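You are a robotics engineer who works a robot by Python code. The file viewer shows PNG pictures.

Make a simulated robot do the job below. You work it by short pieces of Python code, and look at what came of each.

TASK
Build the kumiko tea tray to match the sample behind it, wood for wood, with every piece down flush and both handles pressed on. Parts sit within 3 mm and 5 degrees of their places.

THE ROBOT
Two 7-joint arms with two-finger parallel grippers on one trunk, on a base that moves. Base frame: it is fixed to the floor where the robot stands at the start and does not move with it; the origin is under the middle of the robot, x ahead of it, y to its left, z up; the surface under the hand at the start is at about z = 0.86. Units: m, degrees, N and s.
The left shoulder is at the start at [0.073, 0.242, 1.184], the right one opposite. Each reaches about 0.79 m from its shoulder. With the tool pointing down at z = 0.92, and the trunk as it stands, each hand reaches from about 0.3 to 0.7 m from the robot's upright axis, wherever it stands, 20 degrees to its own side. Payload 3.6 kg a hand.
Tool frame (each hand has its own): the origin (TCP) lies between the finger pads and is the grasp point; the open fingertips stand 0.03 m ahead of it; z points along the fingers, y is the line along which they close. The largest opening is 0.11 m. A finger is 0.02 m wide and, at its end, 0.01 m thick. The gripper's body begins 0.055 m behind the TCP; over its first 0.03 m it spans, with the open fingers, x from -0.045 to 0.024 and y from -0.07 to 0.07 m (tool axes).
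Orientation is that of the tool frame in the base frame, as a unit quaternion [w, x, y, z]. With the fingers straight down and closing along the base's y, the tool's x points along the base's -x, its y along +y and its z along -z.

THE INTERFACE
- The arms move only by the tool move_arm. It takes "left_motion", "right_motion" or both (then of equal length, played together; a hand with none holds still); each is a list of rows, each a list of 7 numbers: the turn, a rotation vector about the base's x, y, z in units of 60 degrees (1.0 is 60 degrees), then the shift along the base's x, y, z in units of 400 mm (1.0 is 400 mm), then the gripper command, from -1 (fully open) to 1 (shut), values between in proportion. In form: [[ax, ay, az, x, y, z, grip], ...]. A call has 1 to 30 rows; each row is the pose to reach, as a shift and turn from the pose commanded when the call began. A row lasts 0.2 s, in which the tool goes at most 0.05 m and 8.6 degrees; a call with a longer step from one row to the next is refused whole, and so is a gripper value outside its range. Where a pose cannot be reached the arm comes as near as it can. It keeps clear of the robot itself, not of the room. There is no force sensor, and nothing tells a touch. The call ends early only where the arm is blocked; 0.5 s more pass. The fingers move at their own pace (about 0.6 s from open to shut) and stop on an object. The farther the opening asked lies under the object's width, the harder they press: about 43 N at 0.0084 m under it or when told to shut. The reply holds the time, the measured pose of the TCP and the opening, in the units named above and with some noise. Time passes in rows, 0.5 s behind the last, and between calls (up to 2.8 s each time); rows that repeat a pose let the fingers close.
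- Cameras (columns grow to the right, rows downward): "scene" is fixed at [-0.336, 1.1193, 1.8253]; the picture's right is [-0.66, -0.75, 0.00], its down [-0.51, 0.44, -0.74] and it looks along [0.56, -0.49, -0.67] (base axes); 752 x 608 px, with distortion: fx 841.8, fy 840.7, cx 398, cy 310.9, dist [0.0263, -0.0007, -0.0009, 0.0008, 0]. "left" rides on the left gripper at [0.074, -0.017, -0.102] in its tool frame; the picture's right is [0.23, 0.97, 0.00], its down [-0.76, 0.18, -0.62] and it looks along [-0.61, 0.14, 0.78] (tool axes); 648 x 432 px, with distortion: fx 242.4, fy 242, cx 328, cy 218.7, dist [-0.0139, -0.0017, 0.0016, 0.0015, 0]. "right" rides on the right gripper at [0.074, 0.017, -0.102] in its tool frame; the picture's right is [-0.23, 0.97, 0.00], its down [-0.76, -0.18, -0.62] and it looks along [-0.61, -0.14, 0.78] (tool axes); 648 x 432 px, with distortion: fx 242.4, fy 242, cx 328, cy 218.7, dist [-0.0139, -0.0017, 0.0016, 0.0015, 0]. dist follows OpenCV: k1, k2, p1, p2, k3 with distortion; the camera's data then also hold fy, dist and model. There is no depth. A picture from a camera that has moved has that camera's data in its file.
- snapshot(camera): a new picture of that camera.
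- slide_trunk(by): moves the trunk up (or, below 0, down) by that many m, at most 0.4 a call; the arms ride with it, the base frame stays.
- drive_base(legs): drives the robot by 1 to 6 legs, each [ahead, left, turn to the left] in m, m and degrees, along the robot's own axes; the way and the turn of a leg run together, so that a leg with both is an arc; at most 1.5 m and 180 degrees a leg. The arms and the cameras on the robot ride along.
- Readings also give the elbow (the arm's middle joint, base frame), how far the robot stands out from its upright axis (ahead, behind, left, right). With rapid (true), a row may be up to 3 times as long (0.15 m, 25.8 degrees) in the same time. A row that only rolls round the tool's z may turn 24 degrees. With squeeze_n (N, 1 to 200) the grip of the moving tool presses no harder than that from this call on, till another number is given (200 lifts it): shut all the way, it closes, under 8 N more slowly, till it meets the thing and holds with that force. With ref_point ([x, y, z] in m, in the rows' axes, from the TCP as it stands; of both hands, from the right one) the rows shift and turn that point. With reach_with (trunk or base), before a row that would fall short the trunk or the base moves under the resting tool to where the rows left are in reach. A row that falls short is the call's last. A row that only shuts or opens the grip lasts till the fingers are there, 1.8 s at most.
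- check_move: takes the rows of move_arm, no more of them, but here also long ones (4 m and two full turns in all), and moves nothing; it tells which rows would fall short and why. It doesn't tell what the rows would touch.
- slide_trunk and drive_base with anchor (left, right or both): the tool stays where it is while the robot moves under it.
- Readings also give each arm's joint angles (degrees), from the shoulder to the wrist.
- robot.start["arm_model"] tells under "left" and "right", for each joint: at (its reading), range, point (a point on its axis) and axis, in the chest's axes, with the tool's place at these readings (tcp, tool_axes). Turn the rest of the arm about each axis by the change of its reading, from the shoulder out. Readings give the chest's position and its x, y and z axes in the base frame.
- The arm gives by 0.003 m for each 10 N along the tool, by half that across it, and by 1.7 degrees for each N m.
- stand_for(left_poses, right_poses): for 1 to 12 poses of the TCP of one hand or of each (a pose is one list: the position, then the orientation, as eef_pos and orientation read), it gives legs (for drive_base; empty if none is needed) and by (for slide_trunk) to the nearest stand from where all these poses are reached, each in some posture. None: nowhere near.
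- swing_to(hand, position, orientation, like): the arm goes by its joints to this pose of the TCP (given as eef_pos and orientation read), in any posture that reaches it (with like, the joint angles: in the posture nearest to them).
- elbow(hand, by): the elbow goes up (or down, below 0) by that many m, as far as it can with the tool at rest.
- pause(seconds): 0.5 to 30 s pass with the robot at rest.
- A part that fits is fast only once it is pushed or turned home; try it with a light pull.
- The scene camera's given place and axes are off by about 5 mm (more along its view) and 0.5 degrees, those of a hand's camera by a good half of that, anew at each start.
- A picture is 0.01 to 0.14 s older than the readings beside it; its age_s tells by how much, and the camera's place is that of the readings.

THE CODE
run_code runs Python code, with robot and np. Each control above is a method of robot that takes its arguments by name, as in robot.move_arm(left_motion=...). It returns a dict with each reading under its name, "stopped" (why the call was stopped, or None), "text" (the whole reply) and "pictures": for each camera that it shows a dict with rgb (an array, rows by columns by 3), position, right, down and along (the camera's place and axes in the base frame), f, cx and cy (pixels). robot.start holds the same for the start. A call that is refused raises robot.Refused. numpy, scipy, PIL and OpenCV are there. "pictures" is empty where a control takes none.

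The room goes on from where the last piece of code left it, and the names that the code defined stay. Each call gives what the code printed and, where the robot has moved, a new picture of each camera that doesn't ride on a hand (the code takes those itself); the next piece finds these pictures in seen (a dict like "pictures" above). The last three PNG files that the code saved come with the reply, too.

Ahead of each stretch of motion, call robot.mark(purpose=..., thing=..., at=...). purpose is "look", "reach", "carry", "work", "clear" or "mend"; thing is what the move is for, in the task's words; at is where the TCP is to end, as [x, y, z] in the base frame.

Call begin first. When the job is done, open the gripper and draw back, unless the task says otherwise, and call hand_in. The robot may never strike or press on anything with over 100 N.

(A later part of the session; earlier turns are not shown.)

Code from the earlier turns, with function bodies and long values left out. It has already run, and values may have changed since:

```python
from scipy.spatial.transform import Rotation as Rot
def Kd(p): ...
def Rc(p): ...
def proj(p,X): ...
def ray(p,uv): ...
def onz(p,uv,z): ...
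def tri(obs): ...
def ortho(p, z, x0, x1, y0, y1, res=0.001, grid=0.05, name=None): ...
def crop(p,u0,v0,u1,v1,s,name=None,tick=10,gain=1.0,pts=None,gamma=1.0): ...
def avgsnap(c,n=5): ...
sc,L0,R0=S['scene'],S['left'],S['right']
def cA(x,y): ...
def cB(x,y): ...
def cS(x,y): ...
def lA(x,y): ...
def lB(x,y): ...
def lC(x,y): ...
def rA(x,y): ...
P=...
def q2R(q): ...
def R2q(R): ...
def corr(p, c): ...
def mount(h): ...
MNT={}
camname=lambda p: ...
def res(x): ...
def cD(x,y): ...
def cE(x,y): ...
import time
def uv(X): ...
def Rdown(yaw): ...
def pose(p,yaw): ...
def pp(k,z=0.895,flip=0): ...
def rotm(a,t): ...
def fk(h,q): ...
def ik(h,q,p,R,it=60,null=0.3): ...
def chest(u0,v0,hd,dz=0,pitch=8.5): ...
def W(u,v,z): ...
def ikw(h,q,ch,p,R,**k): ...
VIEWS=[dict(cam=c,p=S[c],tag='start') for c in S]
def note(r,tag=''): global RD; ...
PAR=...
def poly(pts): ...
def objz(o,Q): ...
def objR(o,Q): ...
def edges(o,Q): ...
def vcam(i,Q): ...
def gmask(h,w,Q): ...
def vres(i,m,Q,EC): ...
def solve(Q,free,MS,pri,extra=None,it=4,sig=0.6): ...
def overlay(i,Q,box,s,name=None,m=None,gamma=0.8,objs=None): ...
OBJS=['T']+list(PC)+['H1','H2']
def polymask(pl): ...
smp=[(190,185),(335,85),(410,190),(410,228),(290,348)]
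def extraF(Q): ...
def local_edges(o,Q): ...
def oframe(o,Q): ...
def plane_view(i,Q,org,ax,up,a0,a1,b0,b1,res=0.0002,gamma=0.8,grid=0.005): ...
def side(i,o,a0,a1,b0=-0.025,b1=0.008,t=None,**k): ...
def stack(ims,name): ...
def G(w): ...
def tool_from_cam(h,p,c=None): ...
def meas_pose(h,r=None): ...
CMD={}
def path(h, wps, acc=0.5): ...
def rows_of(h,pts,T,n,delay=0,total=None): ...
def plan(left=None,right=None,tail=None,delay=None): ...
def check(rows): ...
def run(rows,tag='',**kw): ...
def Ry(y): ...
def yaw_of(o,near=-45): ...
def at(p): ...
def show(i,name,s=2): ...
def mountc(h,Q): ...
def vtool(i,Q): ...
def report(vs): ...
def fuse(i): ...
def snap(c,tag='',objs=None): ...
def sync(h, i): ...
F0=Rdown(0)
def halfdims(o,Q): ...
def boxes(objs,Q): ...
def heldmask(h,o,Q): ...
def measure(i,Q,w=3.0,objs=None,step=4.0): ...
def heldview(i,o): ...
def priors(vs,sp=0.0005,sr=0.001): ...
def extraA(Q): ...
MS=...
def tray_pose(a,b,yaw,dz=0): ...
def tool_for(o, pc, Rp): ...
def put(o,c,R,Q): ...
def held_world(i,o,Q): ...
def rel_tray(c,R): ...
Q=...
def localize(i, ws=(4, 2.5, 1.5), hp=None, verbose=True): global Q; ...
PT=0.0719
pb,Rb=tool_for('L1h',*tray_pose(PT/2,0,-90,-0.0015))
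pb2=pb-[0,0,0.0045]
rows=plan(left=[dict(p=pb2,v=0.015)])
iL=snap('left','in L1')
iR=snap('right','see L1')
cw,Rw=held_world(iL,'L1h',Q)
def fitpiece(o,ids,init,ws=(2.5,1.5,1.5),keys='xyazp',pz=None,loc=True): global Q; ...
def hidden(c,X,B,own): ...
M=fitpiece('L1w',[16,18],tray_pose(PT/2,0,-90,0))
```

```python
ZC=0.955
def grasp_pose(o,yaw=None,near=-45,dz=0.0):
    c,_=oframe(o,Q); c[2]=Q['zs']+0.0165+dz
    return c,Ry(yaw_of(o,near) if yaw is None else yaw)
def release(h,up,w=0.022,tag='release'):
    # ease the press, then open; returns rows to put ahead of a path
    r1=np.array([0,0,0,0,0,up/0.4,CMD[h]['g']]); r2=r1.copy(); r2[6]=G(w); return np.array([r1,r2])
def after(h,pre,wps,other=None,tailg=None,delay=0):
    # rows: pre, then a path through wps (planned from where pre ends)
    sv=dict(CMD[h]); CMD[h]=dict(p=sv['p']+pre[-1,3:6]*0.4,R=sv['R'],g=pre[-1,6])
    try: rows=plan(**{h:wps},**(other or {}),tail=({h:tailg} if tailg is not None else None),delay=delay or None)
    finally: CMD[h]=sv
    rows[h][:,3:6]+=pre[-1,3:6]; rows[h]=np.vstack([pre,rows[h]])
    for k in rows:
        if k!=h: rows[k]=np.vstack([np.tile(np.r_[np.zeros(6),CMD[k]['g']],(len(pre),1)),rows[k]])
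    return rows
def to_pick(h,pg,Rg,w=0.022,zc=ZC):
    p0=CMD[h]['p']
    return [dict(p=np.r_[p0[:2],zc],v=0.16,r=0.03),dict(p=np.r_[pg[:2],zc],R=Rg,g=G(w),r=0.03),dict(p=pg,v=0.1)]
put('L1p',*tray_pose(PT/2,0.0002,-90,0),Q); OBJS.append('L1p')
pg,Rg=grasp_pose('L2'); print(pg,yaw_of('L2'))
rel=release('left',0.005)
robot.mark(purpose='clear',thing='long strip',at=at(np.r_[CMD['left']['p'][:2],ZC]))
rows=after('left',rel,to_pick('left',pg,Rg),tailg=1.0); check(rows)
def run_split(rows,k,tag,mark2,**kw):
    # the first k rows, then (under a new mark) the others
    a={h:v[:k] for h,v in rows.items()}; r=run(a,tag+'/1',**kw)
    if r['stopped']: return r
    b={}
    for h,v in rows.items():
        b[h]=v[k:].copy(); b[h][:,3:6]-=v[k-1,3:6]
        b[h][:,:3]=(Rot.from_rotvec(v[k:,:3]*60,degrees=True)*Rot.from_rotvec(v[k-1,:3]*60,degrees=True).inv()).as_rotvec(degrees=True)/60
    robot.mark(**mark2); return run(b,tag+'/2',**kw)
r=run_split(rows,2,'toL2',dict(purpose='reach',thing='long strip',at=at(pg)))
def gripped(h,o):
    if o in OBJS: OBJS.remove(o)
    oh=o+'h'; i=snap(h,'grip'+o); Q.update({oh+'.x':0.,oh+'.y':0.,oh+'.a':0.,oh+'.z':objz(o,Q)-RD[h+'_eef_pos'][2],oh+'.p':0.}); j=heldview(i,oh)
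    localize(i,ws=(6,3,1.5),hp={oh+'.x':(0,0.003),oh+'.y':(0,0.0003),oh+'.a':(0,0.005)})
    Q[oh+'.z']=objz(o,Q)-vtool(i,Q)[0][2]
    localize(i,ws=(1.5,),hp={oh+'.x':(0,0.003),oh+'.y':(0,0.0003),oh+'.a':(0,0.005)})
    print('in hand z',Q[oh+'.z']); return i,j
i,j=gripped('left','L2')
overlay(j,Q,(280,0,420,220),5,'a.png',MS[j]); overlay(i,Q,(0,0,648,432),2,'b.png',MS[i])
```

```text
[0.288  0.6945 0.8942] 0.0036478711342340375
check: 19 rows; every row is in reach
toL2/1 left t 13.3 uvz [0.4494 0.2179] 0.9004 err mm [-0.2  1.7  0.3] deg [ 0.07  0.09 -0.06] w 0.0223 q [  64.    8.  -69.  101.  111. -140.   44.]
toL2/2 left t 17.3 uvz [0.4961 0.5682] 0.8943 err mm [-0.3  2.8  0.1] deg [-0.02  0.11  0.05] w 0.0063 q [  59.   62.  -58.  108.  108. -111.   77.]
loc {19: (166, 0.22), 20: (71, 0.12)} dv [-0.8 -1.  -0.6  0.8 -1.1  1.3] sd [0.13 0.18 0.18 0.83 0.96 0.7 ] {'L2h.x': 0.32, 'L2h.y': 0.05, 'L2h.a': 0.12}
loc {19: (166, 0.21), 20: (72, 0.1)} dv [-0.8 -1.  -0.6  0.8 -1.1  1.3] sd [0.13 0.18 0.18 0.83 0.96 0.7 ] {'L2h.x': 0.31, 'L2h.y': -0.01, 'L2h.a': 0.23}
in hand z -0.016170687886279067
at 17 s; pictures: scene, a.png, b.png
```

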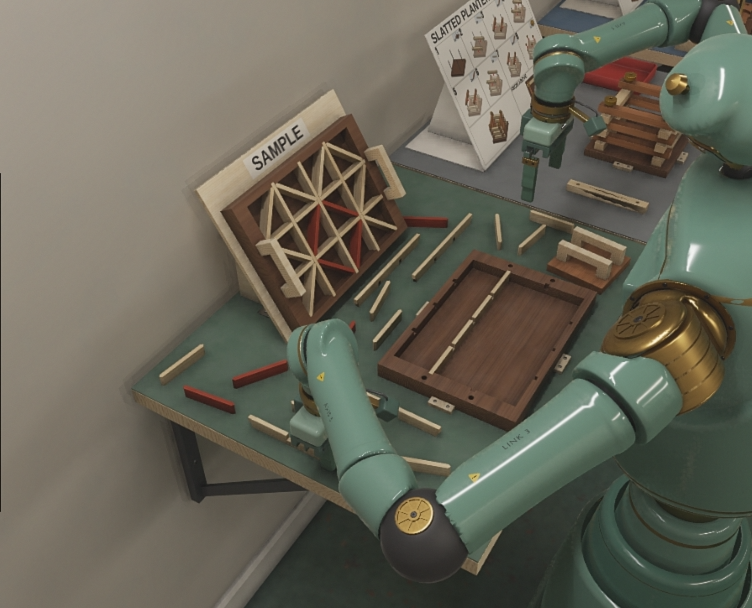

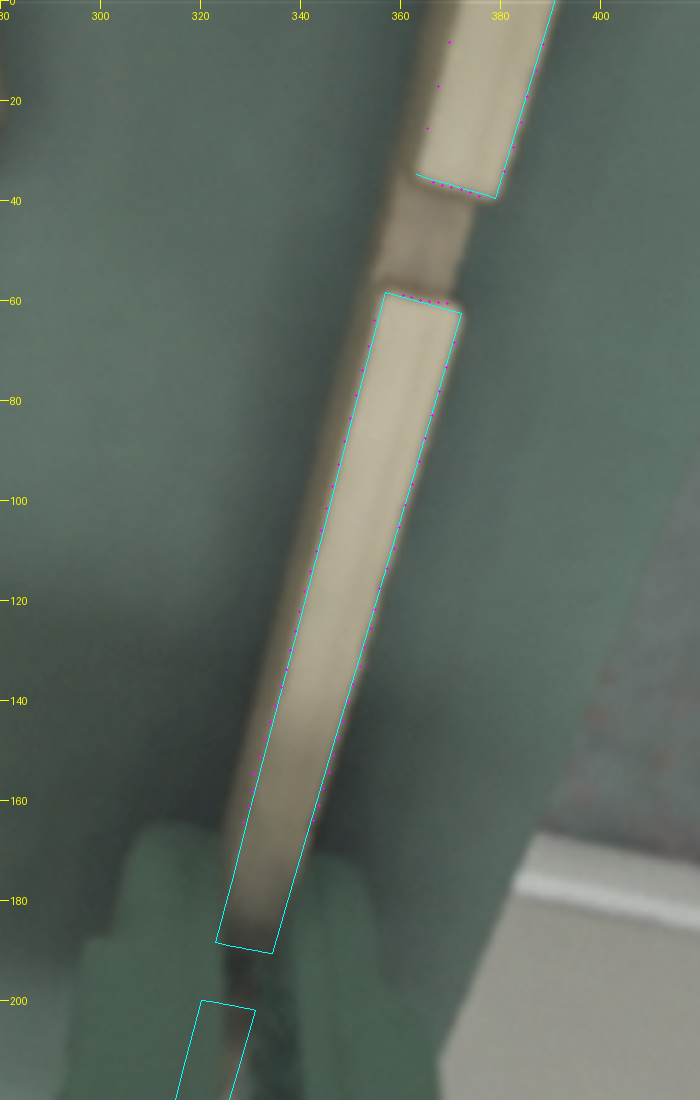

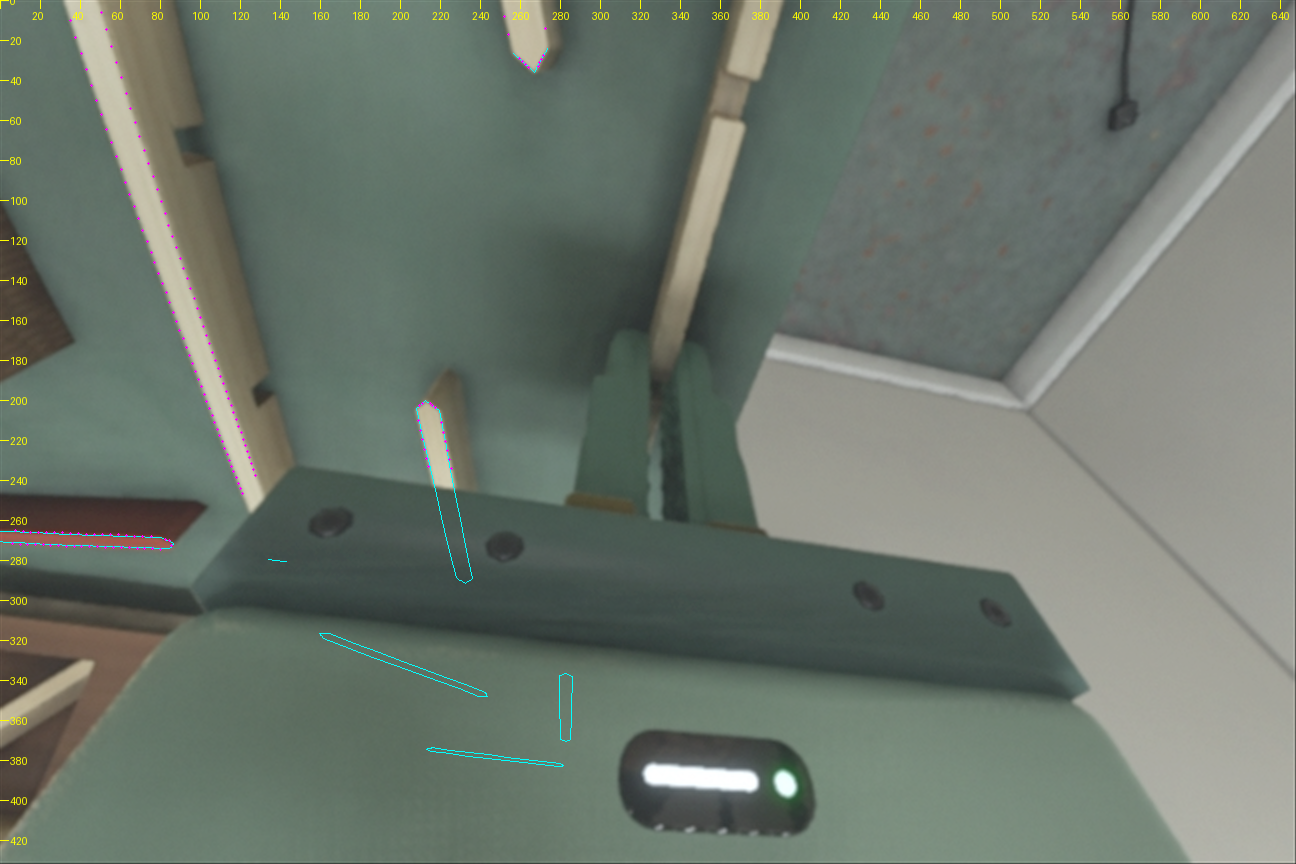

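```python
iS=snap('scene','L1 in'); VIEWS[iS]['mask']=polymask([smp,[(280,315),(360,315),(370,390),(420,480),(620,320),(752,100),(752,608),(380,608),(280,450)]]); iR=snap('right','L1 in')
M=fitpiece('L1p',[iS,iR],None)
sync('left',i)
def hover_rows(h,oh,a,b,yaw,clear=0.004,zc=None,other=None):
    p1,R1=tool_for(oh,*tray_pose(a,b,yaw,0.018+clear)); p0=CMD[h]['p']; zc=zc or ZC
    return plan(**{h:[dict(p=np.r_[p0[:2],zc],r=0.03,v=0.15),dict(p=np.r_[p1[:2],zc-0.005],R=R1,r=0.02),dict(p=p1,v=0.06)]},**(other or {})),p1
def at_hover(h,oh,zfree=False):
    i=snap(h,'hover'+oh); j=heldview(i,oh)
    localize(i,ws=(6,3,1.5),hp={oh+'.x':(Q[oh+'.x'],0.001),oh+'.y':(0,0.0003),oh+'.a':(0,0.004)})
    cw,Rw=held_world(i,oh,Q); print('piece rel tray',rel_tray(cw,Rw)); return i,j
rows,p1=hover_rows('left','L2h',-PT/2,0,-90); check(rows)
robot.mark(purpose='carry',thing='long strip',at=at(p1))
r=run(rows,'carryL2')
i,j=at_hover('left','L2h')
overlay(i,Q,(0,0,648,290),2.2,'a.png',MS[i])
```

```text
L1p [21, 22] (array([36.2 ,  0.65, -0.66]), array([-90.04,  -0.03,   0.  ])) sd {'x': 0.12, 'y': 0.26, 'a': 1.67, 'z': 0.3, 'p': 4.25} [(62, 0.08), (109, 0.08)]
sync left [-0.67  0.86 -0.33] [-0.04  0.04 -0.12]
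check: 16 rows; every row is in reach
carryL2 left t 20.9 uvz [0.3778 0.2177] 0.9239 err mm [0.3 1.1 0. ] deg [-0.03  0.16  0.14] w 0.0063 q [  69.   10.  -77.  116.  119. -139.   62.]
loc {23: (546, 0.12), 24: (54, 0.14)} dv [ 0.1  1.   0.6 -1.   1.  -1. ] sd [0.08 0.1  0.07 0.59 0.44 0.41] {'L2h.x': 0.48, 'L2h.y': 0.05, 'L2h.a': 0.57}
piece rel tray (array([-35.55,  -0.36,  22.91]), array([-89.88,   0.  ,  -0.1 ]))
at 21 s; pictures: scene, a.png
```

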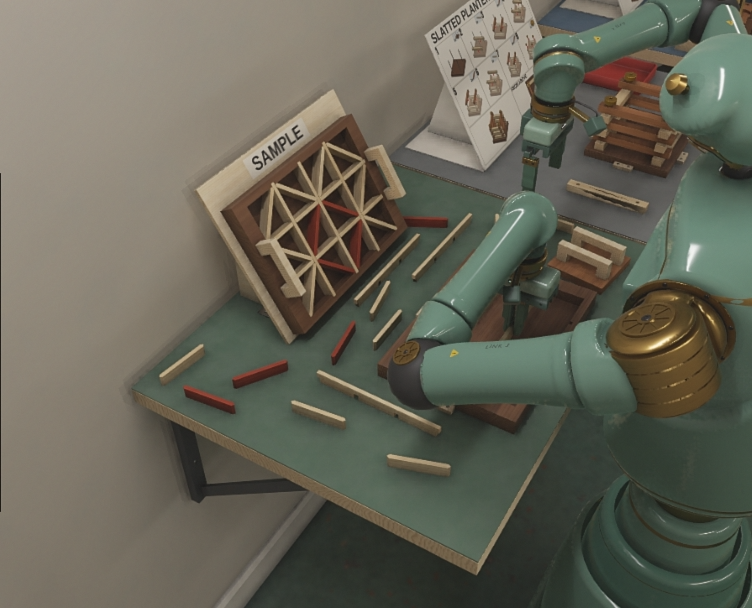

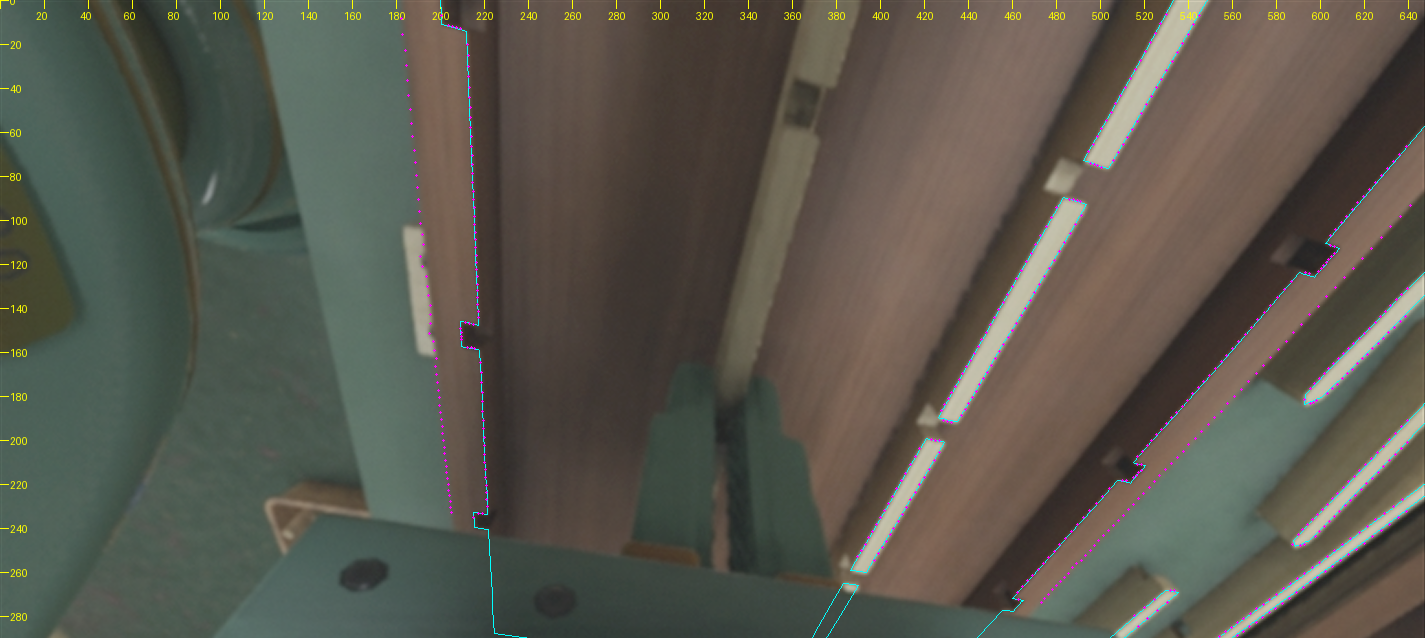

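```python
M=fitpiece('L1p',[21,22,23],None)
cw,Rw=held_world(23,'L2h',Q); print(rel_tray(cw,Rw))
def insert(h,oh,i,a,b,yaw,press=0.004,clear=0.003,thing='',v=0.02):
    sync(h,i)
    pa,Ra=tool_for(oh,*tray_pose(a,b,yaw,0.018+clear)); pb,Rb=tool_for(oh,*tray_pose(a,b,yaw,-press))
    rows=plan(**{h:[dict(p=pa,R=Ra,v=0.012,r=0.0005),dict(p=pb,v=v)]})
    robot.mark(purpose='work',thing=thing,at=at(pb))
    r=run(rows,'insert'+oh)
    i=snap(h,'in'+oh); j=heldview(i,oh)
    localize(i,ws=(5,2.5,1.5),hp={oh+'.x':(Q[oh+'.x'],0.001),oh+'.y':(0,0.0003),oh+'.a':(0,0.004)})
    cw,Rw=held_world(i,oh,Q); print('piece rel tray',rel_tray(cw,Rw)); return i,j
i,j=insert('left','L2h',23,-PT/2,0.0002,-90,thing='long strip')
iR=snap('right','L2 in'); crop(VIEWS[iR]['p'],400,0,648,170,5,'b.png')
overlay(i,Q,(0,0,648,290),2.2,'a.png',MS[i])
```

```text
L1p [21, 22, 23] (array([36.18,  0.52, -0.49]), array([-90.06,   0.01,   0.  ])) sd {'x': 0.11, 'y': 0.1, 'a': 1.53, 'z': 0.19, 'p': 2.9} [(62, 0.08), (108, 0.08), (137, 0.12)]
(array([-35.49,  -0.4 ,  22.99]), array([-89.91,  -0.  ,  -0.13]))
sync left [ 0.48 -0.08  0.99] [-0.04  0.12  0.08]
insertL2h left t 22.7 uvz [0.3769 0.2171] 0.9014 err mm [-0.3 -0.   3.5] deg [-0.16 -0.03 -0.  ] w 0.0063 q [  64.   10.  -77.  115.  113. -138.   59.]
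loc {25: (438, 0.14), 26: (65, 0.11)} dv [ 0.3 -0.3  0.2 -0.9  0.8 -0.8] sd [0.08 0.09 0.06 0.6  0.46 0.42] {'L2h.x': 0.45, 'L2h.y': 0.07, 'L2h.a': 0.19}
piece rel tray (array([-35.69,   0.28,  -0.54]), array([-90.09,  -0.27,   0.11]))
at 23 s; pictures: scene, b.png, a.png
```

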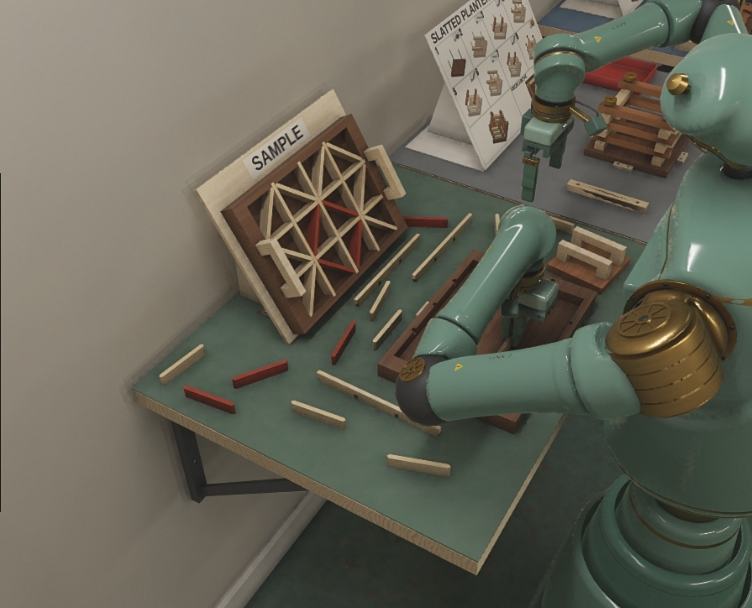

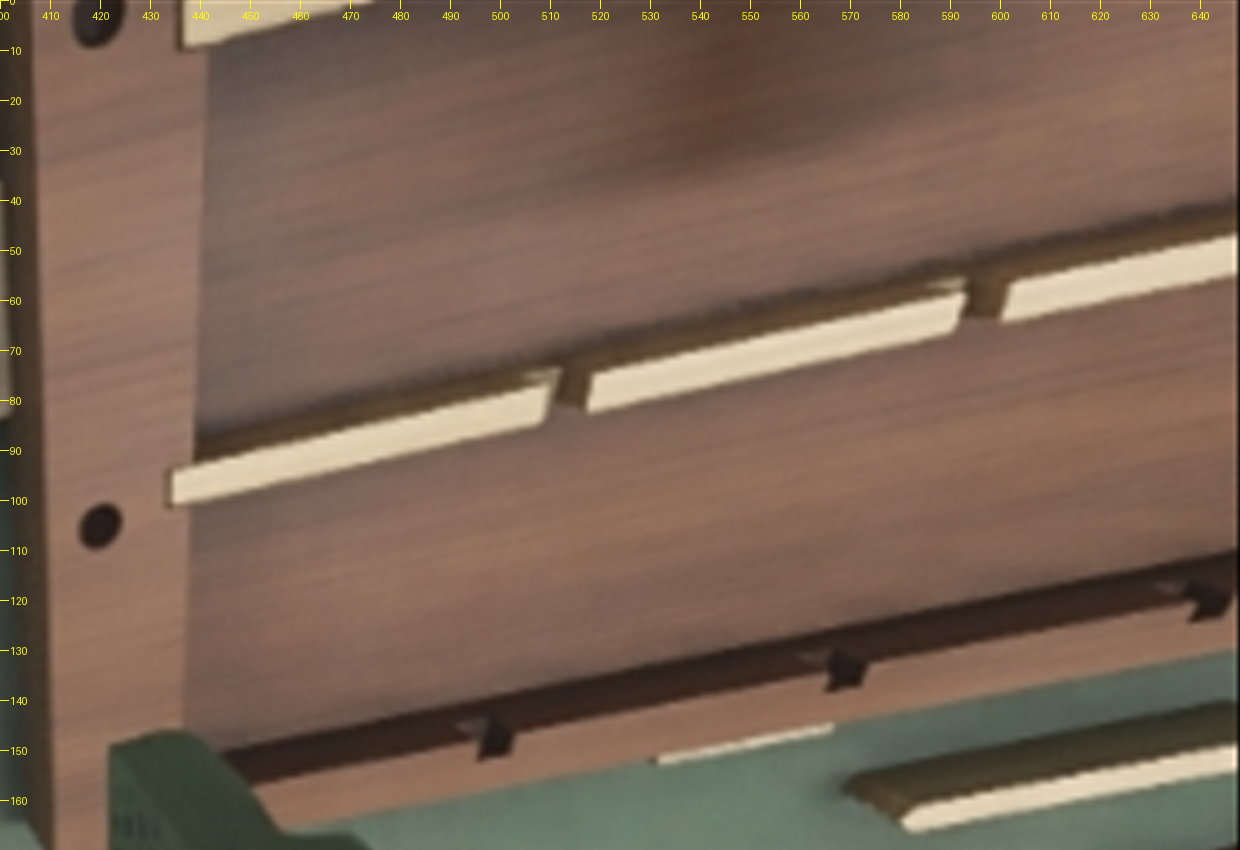

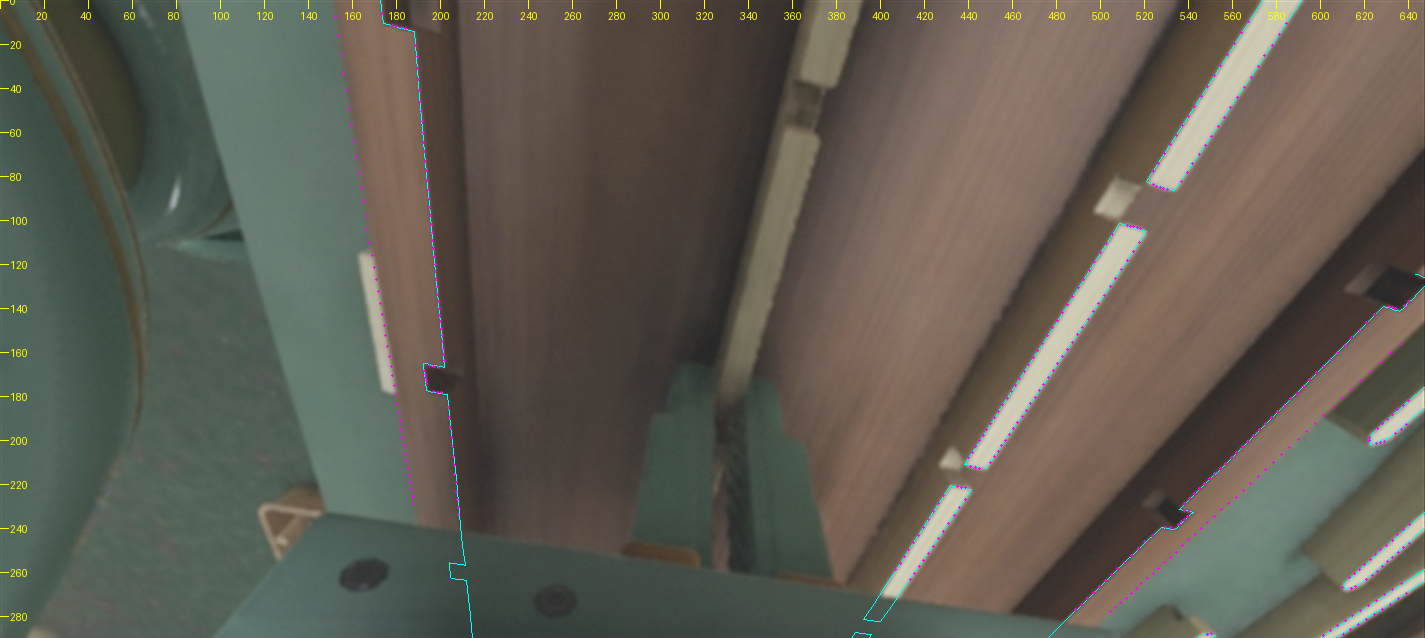

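```python
def bundle(vs,ws=(1.5,),it=2,show=True):
    global Q
    pri=priors(vs,0.0006,0.001); objs=set(o for i in vs for o in VIEWS[i]['objs'] if not o.endswith('w'))
    for o in objs:
        if o.endswith('h') and len(o)>2: pri.update({o+'.y':(0,0.0001),o+'.a':(0,0.001),o+'.p':(0,0.002),o+'.x':(Q[o+'.x'],0.002),o+'.z':(Q[o+'.z'],0.002)})
        if o.endswith('p'): pri.update({o+'.'+k:(Q[o+'.'+k],0.01) for k in 'xyaz'}); pri[o+'.p']=(0,0.003)
    ont=[(i,VIEWS[i]['held']) for i in vs if VIEWS[i].get('held') and VIEWS[i]['tag'].startswith('grip') and VIEWS[i]['held'] in objs and not VIEWS[i].get('lean')]
    def ex(Q):
        r=list(extraF(Q))
        for i,o in ont:
            r.append((vtool(i,Q)[0][2]+Q[o+'.z']-objz(o[:2],Q))/0.00015)
            c,R=oframe(o[:2],Q); r.append((held_world(i,o,Q)[0]-c)@R[:,0]/0.00015)
        return np.array(r)
    for w in ws:
        for i in vs: MS[i]={o:m for o,m in measure(i,Q,w,step=6).items() if not o.endswith('w')}
        free=list(PAR)+[k for k in pri if k not in PAR]
        Q,sd,r0=solve(Q,free,{i:MS[i] for i in vs},pri,ex,it=it)
    if show:
        print({i:round(float(np.median(np.abs(r))),2) for i,r in r0.items() if len(r)})
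        print({k:round(float(Q[k]),5) for k in free if '.' not in k or k[0]=='T'})
        for c_ in('scene','left','right'): print(c_,mountc(c_,Q))
        for o in sorted(objs):
            if o.endswith('p'): print(o,rel_tray(*oframe(o,Q)))
            elif o.endswith('h') and len(o)>2: print(o,np.round([Q[o+'.'+k]*1000 for k in 'xyzap'],2))
        print(np.round(ex(Q)[16:],1))
t0=time.time(); BV=[0,1,2,3,4,5,6,7,8,9,10,11,19,20,21,22,23,24,25]; bundle(BV); print(time.time()-t0)
cw,Rw=held_world(25,'L2h',Q); put('L2p',cw,Rw,Q); Q['L2p.p']=0; OBJS.append('L2p')
def gripped(h,o):
    if o in OBJS: OBJS.remove(o)
    oh=o+'h'; i=snap(h,'grip'+o); Q.update({oh+'.x':0.,oh+'.y':0.,oh+'.a':0.,oh+'.z':objz(o,Q)-RD[h+'_eef_pos'][2],oh+'.p':0.}); j=heldview(i,oh)
    localize(i,ws=(6,3),hp={oh+'.x':(0,0.003),oh+'.y':(0,0.0003),oh+'.a':(0,0.005)},verbose=False)
    p,R=vtool(i,Q); c=F0@R.T@(oframe(o,Q)[0]-p); Q[oh+'.z']=c[2]
    localize(i,ws=(1.5,),hp={oh+'.x':(c[0],0.002),oh+'.y':(0,0.0003),oh+'.a':(0,0.005)})
    print('as it lay, in hand (mm)',np.round(c*1000,2)); return i,j
pg,Rg=grasp_pose('C1')
robot.mark(purpose='clear',thing='long strip',at=at(np.r_[CMD['left']['p'][:2],ZC]))
rows=after('left',release('left',0.0035),to_pick('left',pg,Rg),tailg=1.0); check(rows)
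r=run_split(rows,2,'toC1',dict(purpose='reach',thing='cross strip',at=at(pg)))
i,j=gripped('left','C1')
overlay(j,Q,(280,0,420,220),5,'a.png',MS[j]); overlay(i,Q,(0,0,648,300),2,'b.png',MS[i])
```

```text
{0: 0.06, 1: 0.07, 2: 0.06, 3: 0.08, 4: 0.08, 5: 0.06, 6: 0.11, 7: 0.06, 8: 0.13, 9: 0.16, 10: 0.13, 11: 0.2, 19: 0.18, 20: 0.16, 21: 0.07, 22: 0.08, 23: 0.1, 24: 0.14, 25: 0.12}
{'T.x': 0.32197, 'T.y': 0.33772, 'T.a': 0.32852, 'T.z': 0.88569, 'iu': 0.10457, 'iv': 0.14071, 'ou': 0.11722, 'ov': 0.16825, 'sw': 0.00384, 'sd': 0.00496, 'pt': 0.07196, 'hu': 0.03995, 'hv': 0.158, 'hr': 0.00445, 'zs': 0.87773, 'th': 0.00324, 'Ll': 0.14446, 'Lc': 0.10877, 'Ld': 0.04534, 'nw': 0.004, 'zh': 0.90945, 'Lh': 0.04976, 'Hw': 0.00666, 'bleftT': 0.29914, 'bleftP': 0.38755, 'brightT': 0.14359, 'brightP': 0.22072, 'bsceneT': 0.07515, 'bsceneP': 0.14773}
scene [-0.0019 -0.0022  0.0061 -0.0006  0.0043 -0.0057]
left [-0.0008 -0.0009 -0.0001 -0.0026  0.0045  0.0056]
right [-0.0014 -0.0001 -0.0013  0.0006  0.0002 -0.0016]
L1h [ -0.33   0.07 -15.29  -0.32   0.27]
L1p (array([36.16,  0.5 , -0.39]), array([-90.07,  -0.01,   0.  ]))
L2h [  0.42   0.03 -16.09  -0.08   0.1 ]
[ 0.2 -1.6  0.1  0.1]
2.327902317047119
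check: 19 rows; every row is in reach
toC1/1 left t 23.6 uvz [0.3777 0.2185] 0.9007 err mm [ 0.   1.6 -0.7] deg [-0.16 -0.03 -0.  ] w 0.022 q [  64.   10.  -77.  115.  113. -138.   59.]
toC1/2 left t 27.7 uvz [0.4976 0.4418] 0.8937 err mm [ 1.3 -0.1 -0.5] deg [ 0.23  0.03 -0.05] w 0.006 q [  67.   46.  -69.  110.  108. -117.   98.]
loc {28: (436, 0.12), 29: (60, 0.15)} dv [-0.2 -0.8 -0.7  0.1  1.4 -0.8] sd [0.09 0.1  0.05 0.79 0.57 0.4 ] {'C1h.x': 0.04, 'C1h.y': -0.0, 'C1h.a': -1.01}
as it lay, in hand (mm) [  0.04   0.86 -15.81]
at 28 s; pictures: scene, a.png, b.png
```

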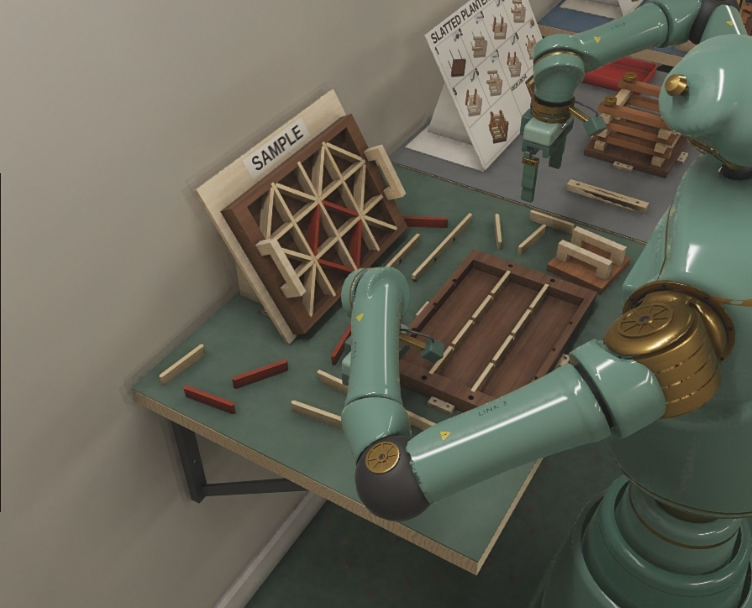

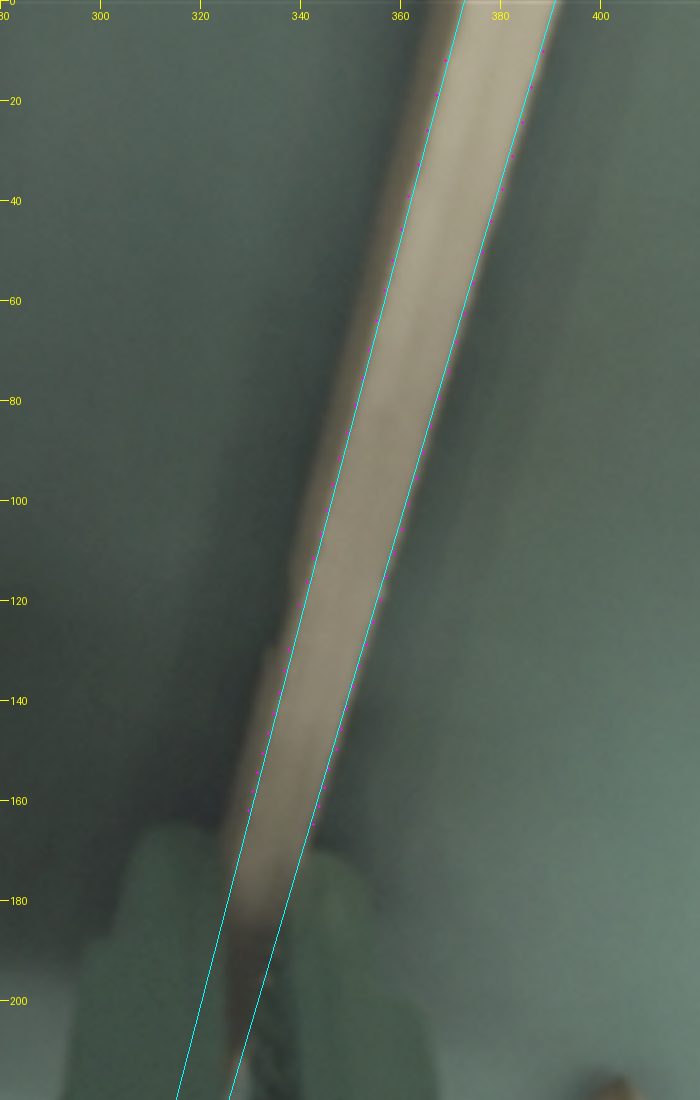

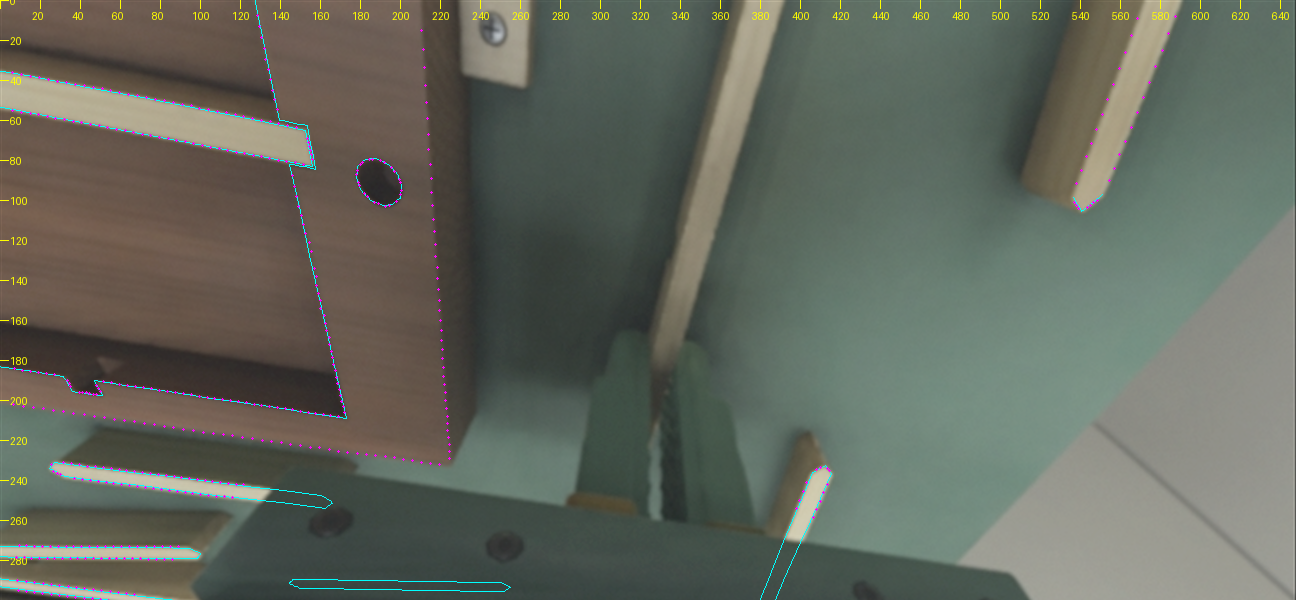

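```python
iS=snap('scene','L2 in'); VIEWS[iS]['mask']=polymask([smp,[(338,262),(412,262),(412,325),(447,340),(447,365),(405,365),(410,430),(580,335),(620,290),(752,100),(752,608),(380,608),(345,450)]]); iR=snap('right','L2 in')
M=fitpiece('L2p',[iS,iR],None); BV+=[28,29,iS,iR]
sync('left',28)
rows,p1=hover_rows('left','C1h',0.0002,PT+0.0003,0); check(rows)
robot.mark(purpose='carry',thing='cross strip',at=at(p1))
r=run(rows,'carryC1')
i,j=at_hover('left','C1h'); BV+=[i,j]
bundle(BV)
cw,Rw=held_world(i,'C1h',Q); print(i,'piece rel tray',rel_tray(cw,Rw))
overlay(i,Q,(0,0,648,290),2.2,'a.png',MS[i]); crop(VIEWS[i]['p'],280,60,400,200,8,'b.png',gamma=0.7)
```

```text
L2p [30, 31] (array([-35.67,   0.58,  -0.46]), array([-90.02,  -0.06,   0.  ])) sd {'x': 0.32, 'y': 0.39, 'a': 2.04, 'z': 0.56, 'p': 5.43} [(62, 0.06), (3, 0.08)]
sync left [ 0.21 -0.9  -0.69] [ 0.23 -0.03 -0.01]
check: 8 rows; every row is in reach
carryC1 left t 29.7 uvz [0.4125 0.2902] 0.9228 err mm [-1.1  1.  -0.7] deg [-0.15  0.21 -0.13] w 0.006 q [  78.   25.  -83.  120.  114. -120.  133.]
loc {32: (688, 0.1), 33: (52, 0.12)} dv [-1.6 -1.2 -0.1 -1.6  1.  -0.2] sd [0.07 0.07 0.04 0.45 0.24 0.22] {'C1h.x': 0.04, 'C1h.y': 0.14, 'C1h.a': 1.12}
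piece rel tray (array([-1.12, 71.98, 20.23]), array([ 0.01,  0.1 , -0.09]))
{0: 0.06, 1: 0.08, 2: 0.06, 3: 0.08, 4: 0.08, 5: 0.07, 6: 0.11, 7: 0.07, 8: 0.13, 9: 0.14, 10: 0.13, 11: 0.16, 19: 0.18, 20: 0.13, 21: 0.06, 22: 0.07, 23: 0.1, 24: 0.14, 25: 0.12, 28: 0.11, 29: 0.16, 30: 0.06, 31: 0.07, 32: 0.1, 33: 0.18}
{'T.x': 0.32185, 'T.y': 0.33797, 'T.a': 0.32821, 'T.z': 0.88587, 'iu': 0.10456, 'iv': 0.14068, 'ou': 0.1172, 'ov': 0.1682, 'sw': 0.00385, 'sd': 0.00496, 'pt': 0.07195, 'hu': 0.03996, 'hv': 0.15796, 'hr': 0.0045, 'zs': 0.87787, 'th': 0.00323, 'Ll': 0.14445, 'Lc': 0.10878, 'Ld': 0.04532, 'nw': 0.00401, 'zh': 0.90959, 'Lh': 0.04976, 'Hw': 0.00667, 'bleftT': 0.31167, 'bleftP': 0.39613, 'brightT': 0.15399, 'brightP': 0.22151, 'bsceneT': 0.08432, 'bsceneP': 0.15083}
scene [-0.0021 -0.0022  0.006  -0.0006  0.0045 -0.0054]
left [-0.0008 -0.0011 -0.0003 -0.003   0.0045  0.0057]
right [-0.0014 -0.0002 -0.0014  0.0003  0.0001 -0.0014]
C1h [ -0.04   0.02 -15.65  -0.07   0.21]
L1h [ -0.5    0.05 -15.18  -0.21   0.18]
L1p (array([36.13,  0.49, -0.32]), array([-90.03,  -0.01,   0.  ]))
L2h [  0.24   0.01 -15.99   0.     0.03]
L2p (array([-35.74,   0.47,  -0.23]), array([-89.97,   0.03,  -0.  ]))
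[ 0.1 -1.7  0.1  0.1  0.2 -0. ]
32 piece rel tray (array([-1.04, 71.86, 20.32]), array([-0.06,  0.18, -0.14]))
at 30 s; pictures: scene, a.png, b.png
```

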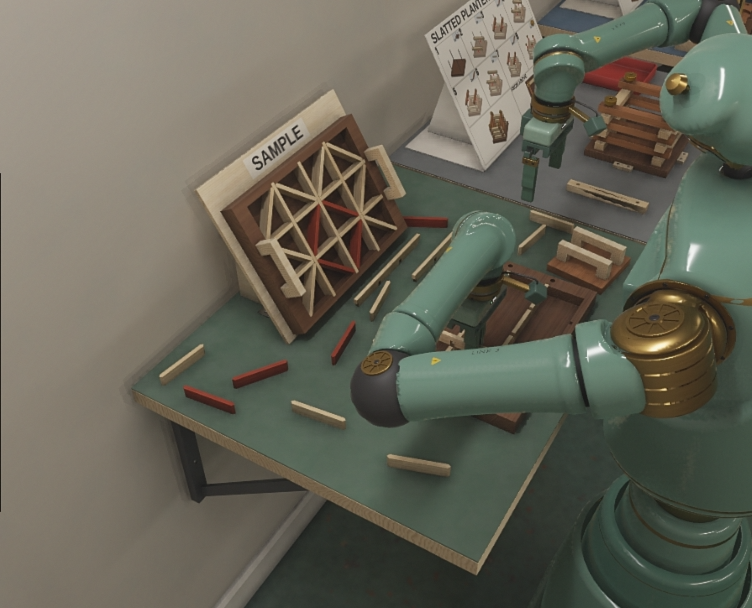

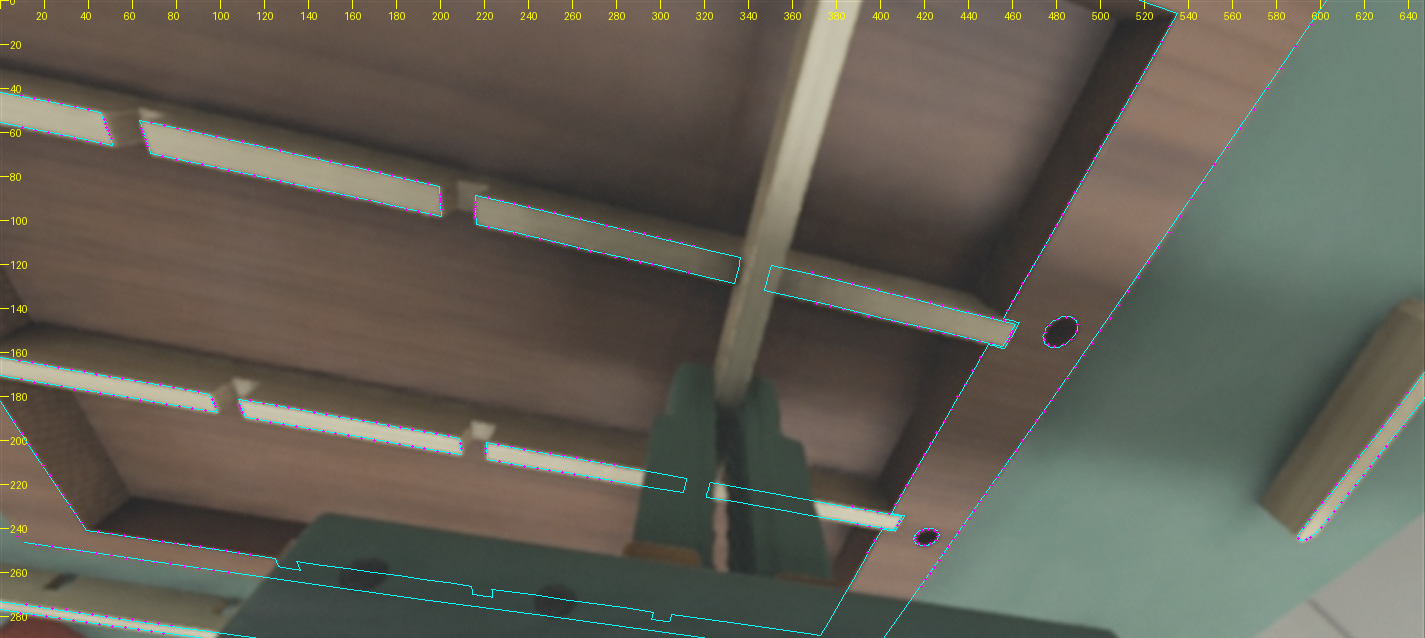

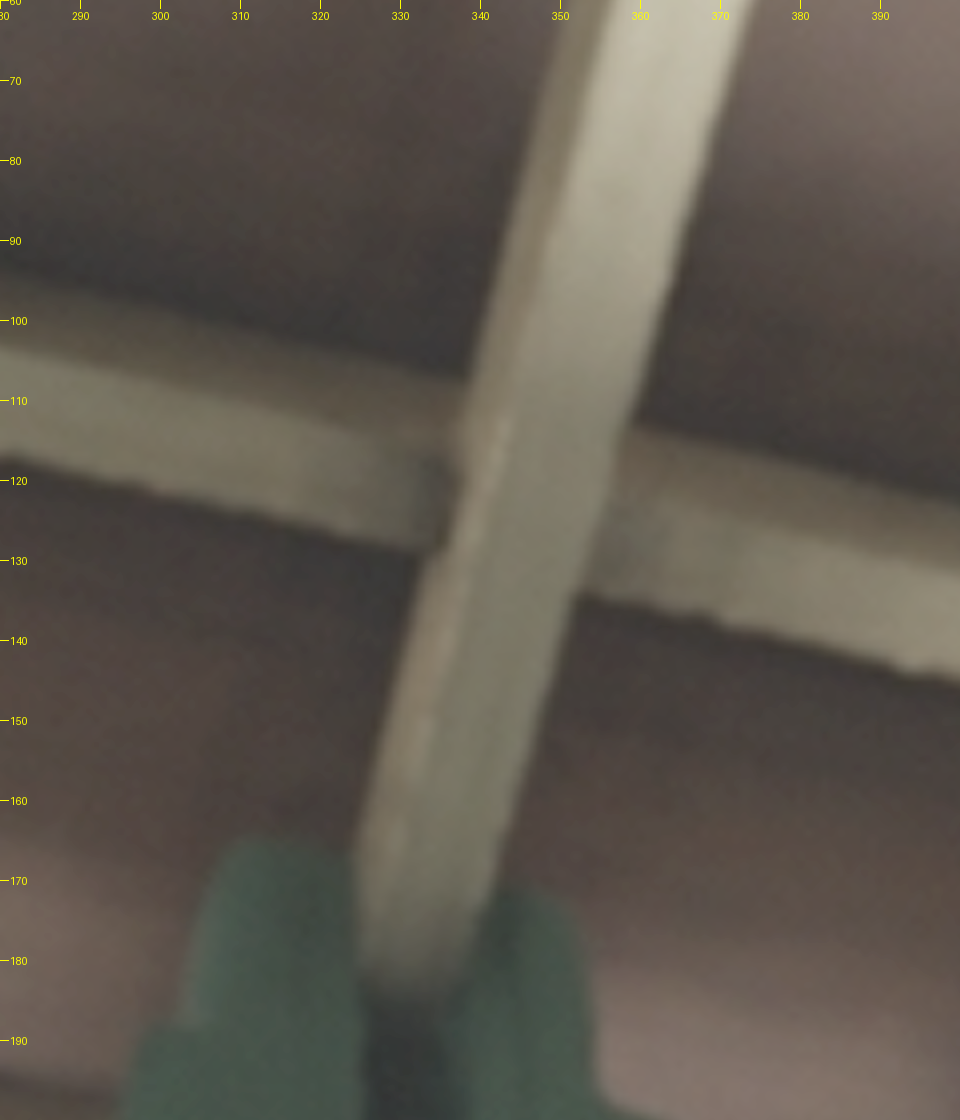

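```python
i,j=insert('left','C1h',32,0.00015,PT+0.0003,0,thing='cross strip',clear=0.002,press=0.0045)
overlay(i,Q,(0,0,648,290),2.2,'a.png',MS[i]); iR=snap('right','C1 in'); crop(VIEWS[iR]['p'],500,0,648,170,5,'b.png')
```

```text
sync left [-1.06 -0.42 -1.66] [-0.18  0.11 -0.13]
insertC1h left t 31.4 uvz [0.4145 0.29  ] 0.9019 err mm [0.8 1.2 4.9] deg [-0.17  0.33 -0.17] w 0.006 q [  75.   25.  -84.  118.  110. -119.  131.]
loc {34: (654, 0.12), 35: (61, 0.15)} dv [-0.4 -1.1 -0.1 -2.1 -0.2 -0.1] sd [0.06 0.06 0.04 0.44 0.27 0.21] {'C1h.x': -0.04, 'C1h.y': -0.03, 'C1h.a': 2.0}
piece rel tray (array([ 0.08, 72.22, -0.45]), array([-0.13,  0.27, -0.12]))
at 31 s; pictures: scene, a.png, b.png
```

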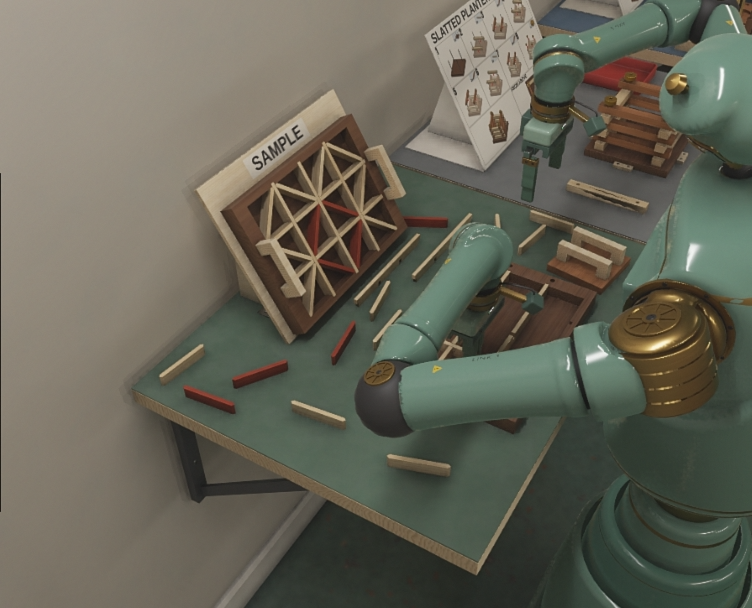

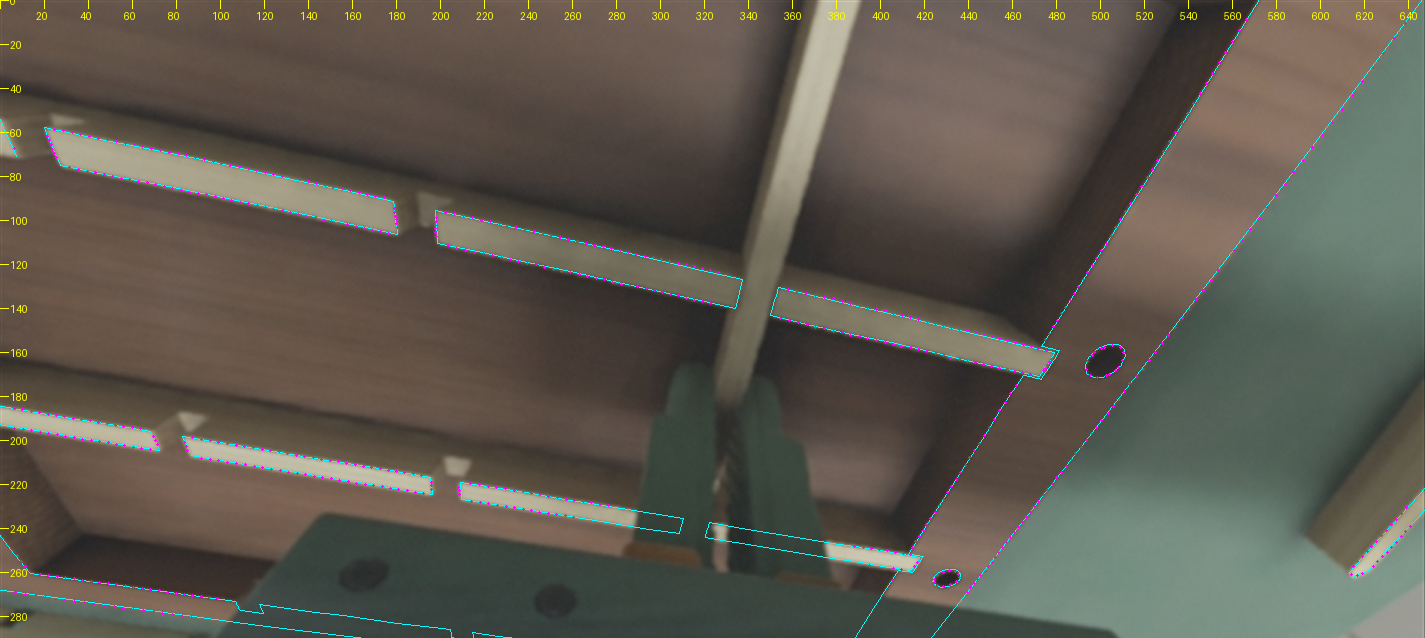

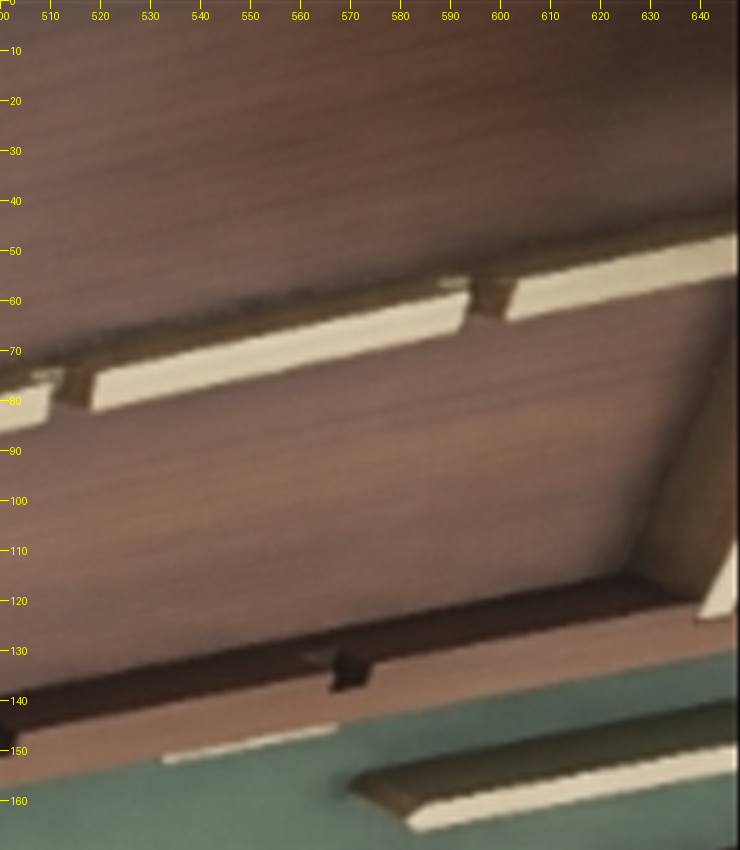

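```python
cw,Rw=held_world(34,'C1h',Q); put('C1p',cw,Rw,Q); Q['C1p.p']=0; Q['C1p.a']=Q['T.a']; OBJS.append('C1p')
m=corr(MNT['left'],mountc('left',Q))
D=ray(m,[(348.5,172.5),(362,175.5),(367,186),(369.5,199.5),(378.5,203),(382,213),(385,228),(393,246),(398,266)])
print(m['position']+D*((0.01-m['position'][0])/D[:,0])[:,None])
cams={id(sc):vcam(0,Q),id(L0):vcam(1,Q),id(R0):vcam(2,Q)}
for k in['sm_b1','sm_b2','sm_b3','sm_x22','sm_x23']:
    X,e=tri([(cams[id(p)],u) for p,u in P[k]]); print(k,uv(X),X[2],e)
for o in OBJS: c_,R_=oframe(o,Q); print(o,uv(c_),round(yaw_of(o),1))
print(uv(onz(vcam(0,Q),[(288.7,343.5),(132,388),(239,293)],Q['zs']-0.018)))
crop(VIEWS[5]['p'],470,120,590,270,7,'a.png',gamma=0.8)
```

```text
[[ 0.01    0.0109  0.0298]
 [ 0.01    0.0194  0.0296]
 [ 0.01    0.0209  0.0179]
 [ 0.01    0.0204  0.004 ]
 [ 0.01    0.0251  0.0023]
 [ 0.01    0.0254 -0.0063]
 [ 0.01    0.0246 -0.0178]
 [ 0.01    0.0259 -0.0291]
 [ 0.01    0.0255 -0.0401]]
sm_b1 [0.6722 0.2896] 0.8907342139332216 [array([-0.07, -0.18]), array([0.08, 0.2 ]), array([-0.28, -0.38])]
sm_b2 [0.673  0.2175] 0.8906094281991532 [array([-0.16, -0.19]), array([-0.07,  0.27]), array([-0.15, -0.55])]
sm_b3 [0.6735 0.1455] 0.8903657347230818 [array([-0.14, -0.24]), array([-0.08, -0.28])]
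sm_x22 [0.7089 0.217 ] 0.9540109350799053 [array([0.05, 0.1 ]), array([0.04, 0.12])]
sm_x23 [0.7104 0.1435] 0.9542985967351711 [array([0.04, 0.1 ]), array([0.03, 0.12])]
T [0.4132 0.2169] 0.1
C3 [0.6446 0.1602] -90.3
C2 [0.591 0.052] -90.9
Wa [0.8016 0.5293] -96.7
Wb [0.559  0.5072] 6.4
Wc [0.3854 0.5129] 18.5
Wd [0.5651 0.296 ] -89.0
We [0.6133 0.2404] -78.8
Wf [ 0.4589 -0.0523] -98.4
Wg [ 0.4497 -0.1242] -0.5
Wh [ 0.5241 -0.0429] -61.0
Ra [0.7178 0.5659] 6.0
Rb [0.6842 0.4839] -122.5
Rc [0.6109 0.3582] -80.1
Rd [0.6594 0.0014] 27.8
H1 [ 0.3461 -0.0144] -8.0
H2 [ 0.3388 -0.0659] -8.0
L1p [0.4493 0.2175] -89.9
L2p [0.3775 0.2173] -89.9
C1p [0.4132 0.2892] 0.1
[[0.6908 0.3994]
 [0.8404 0.6025]
 [0.8392 0.3408]]
at 31 s; pictures: a.png
```

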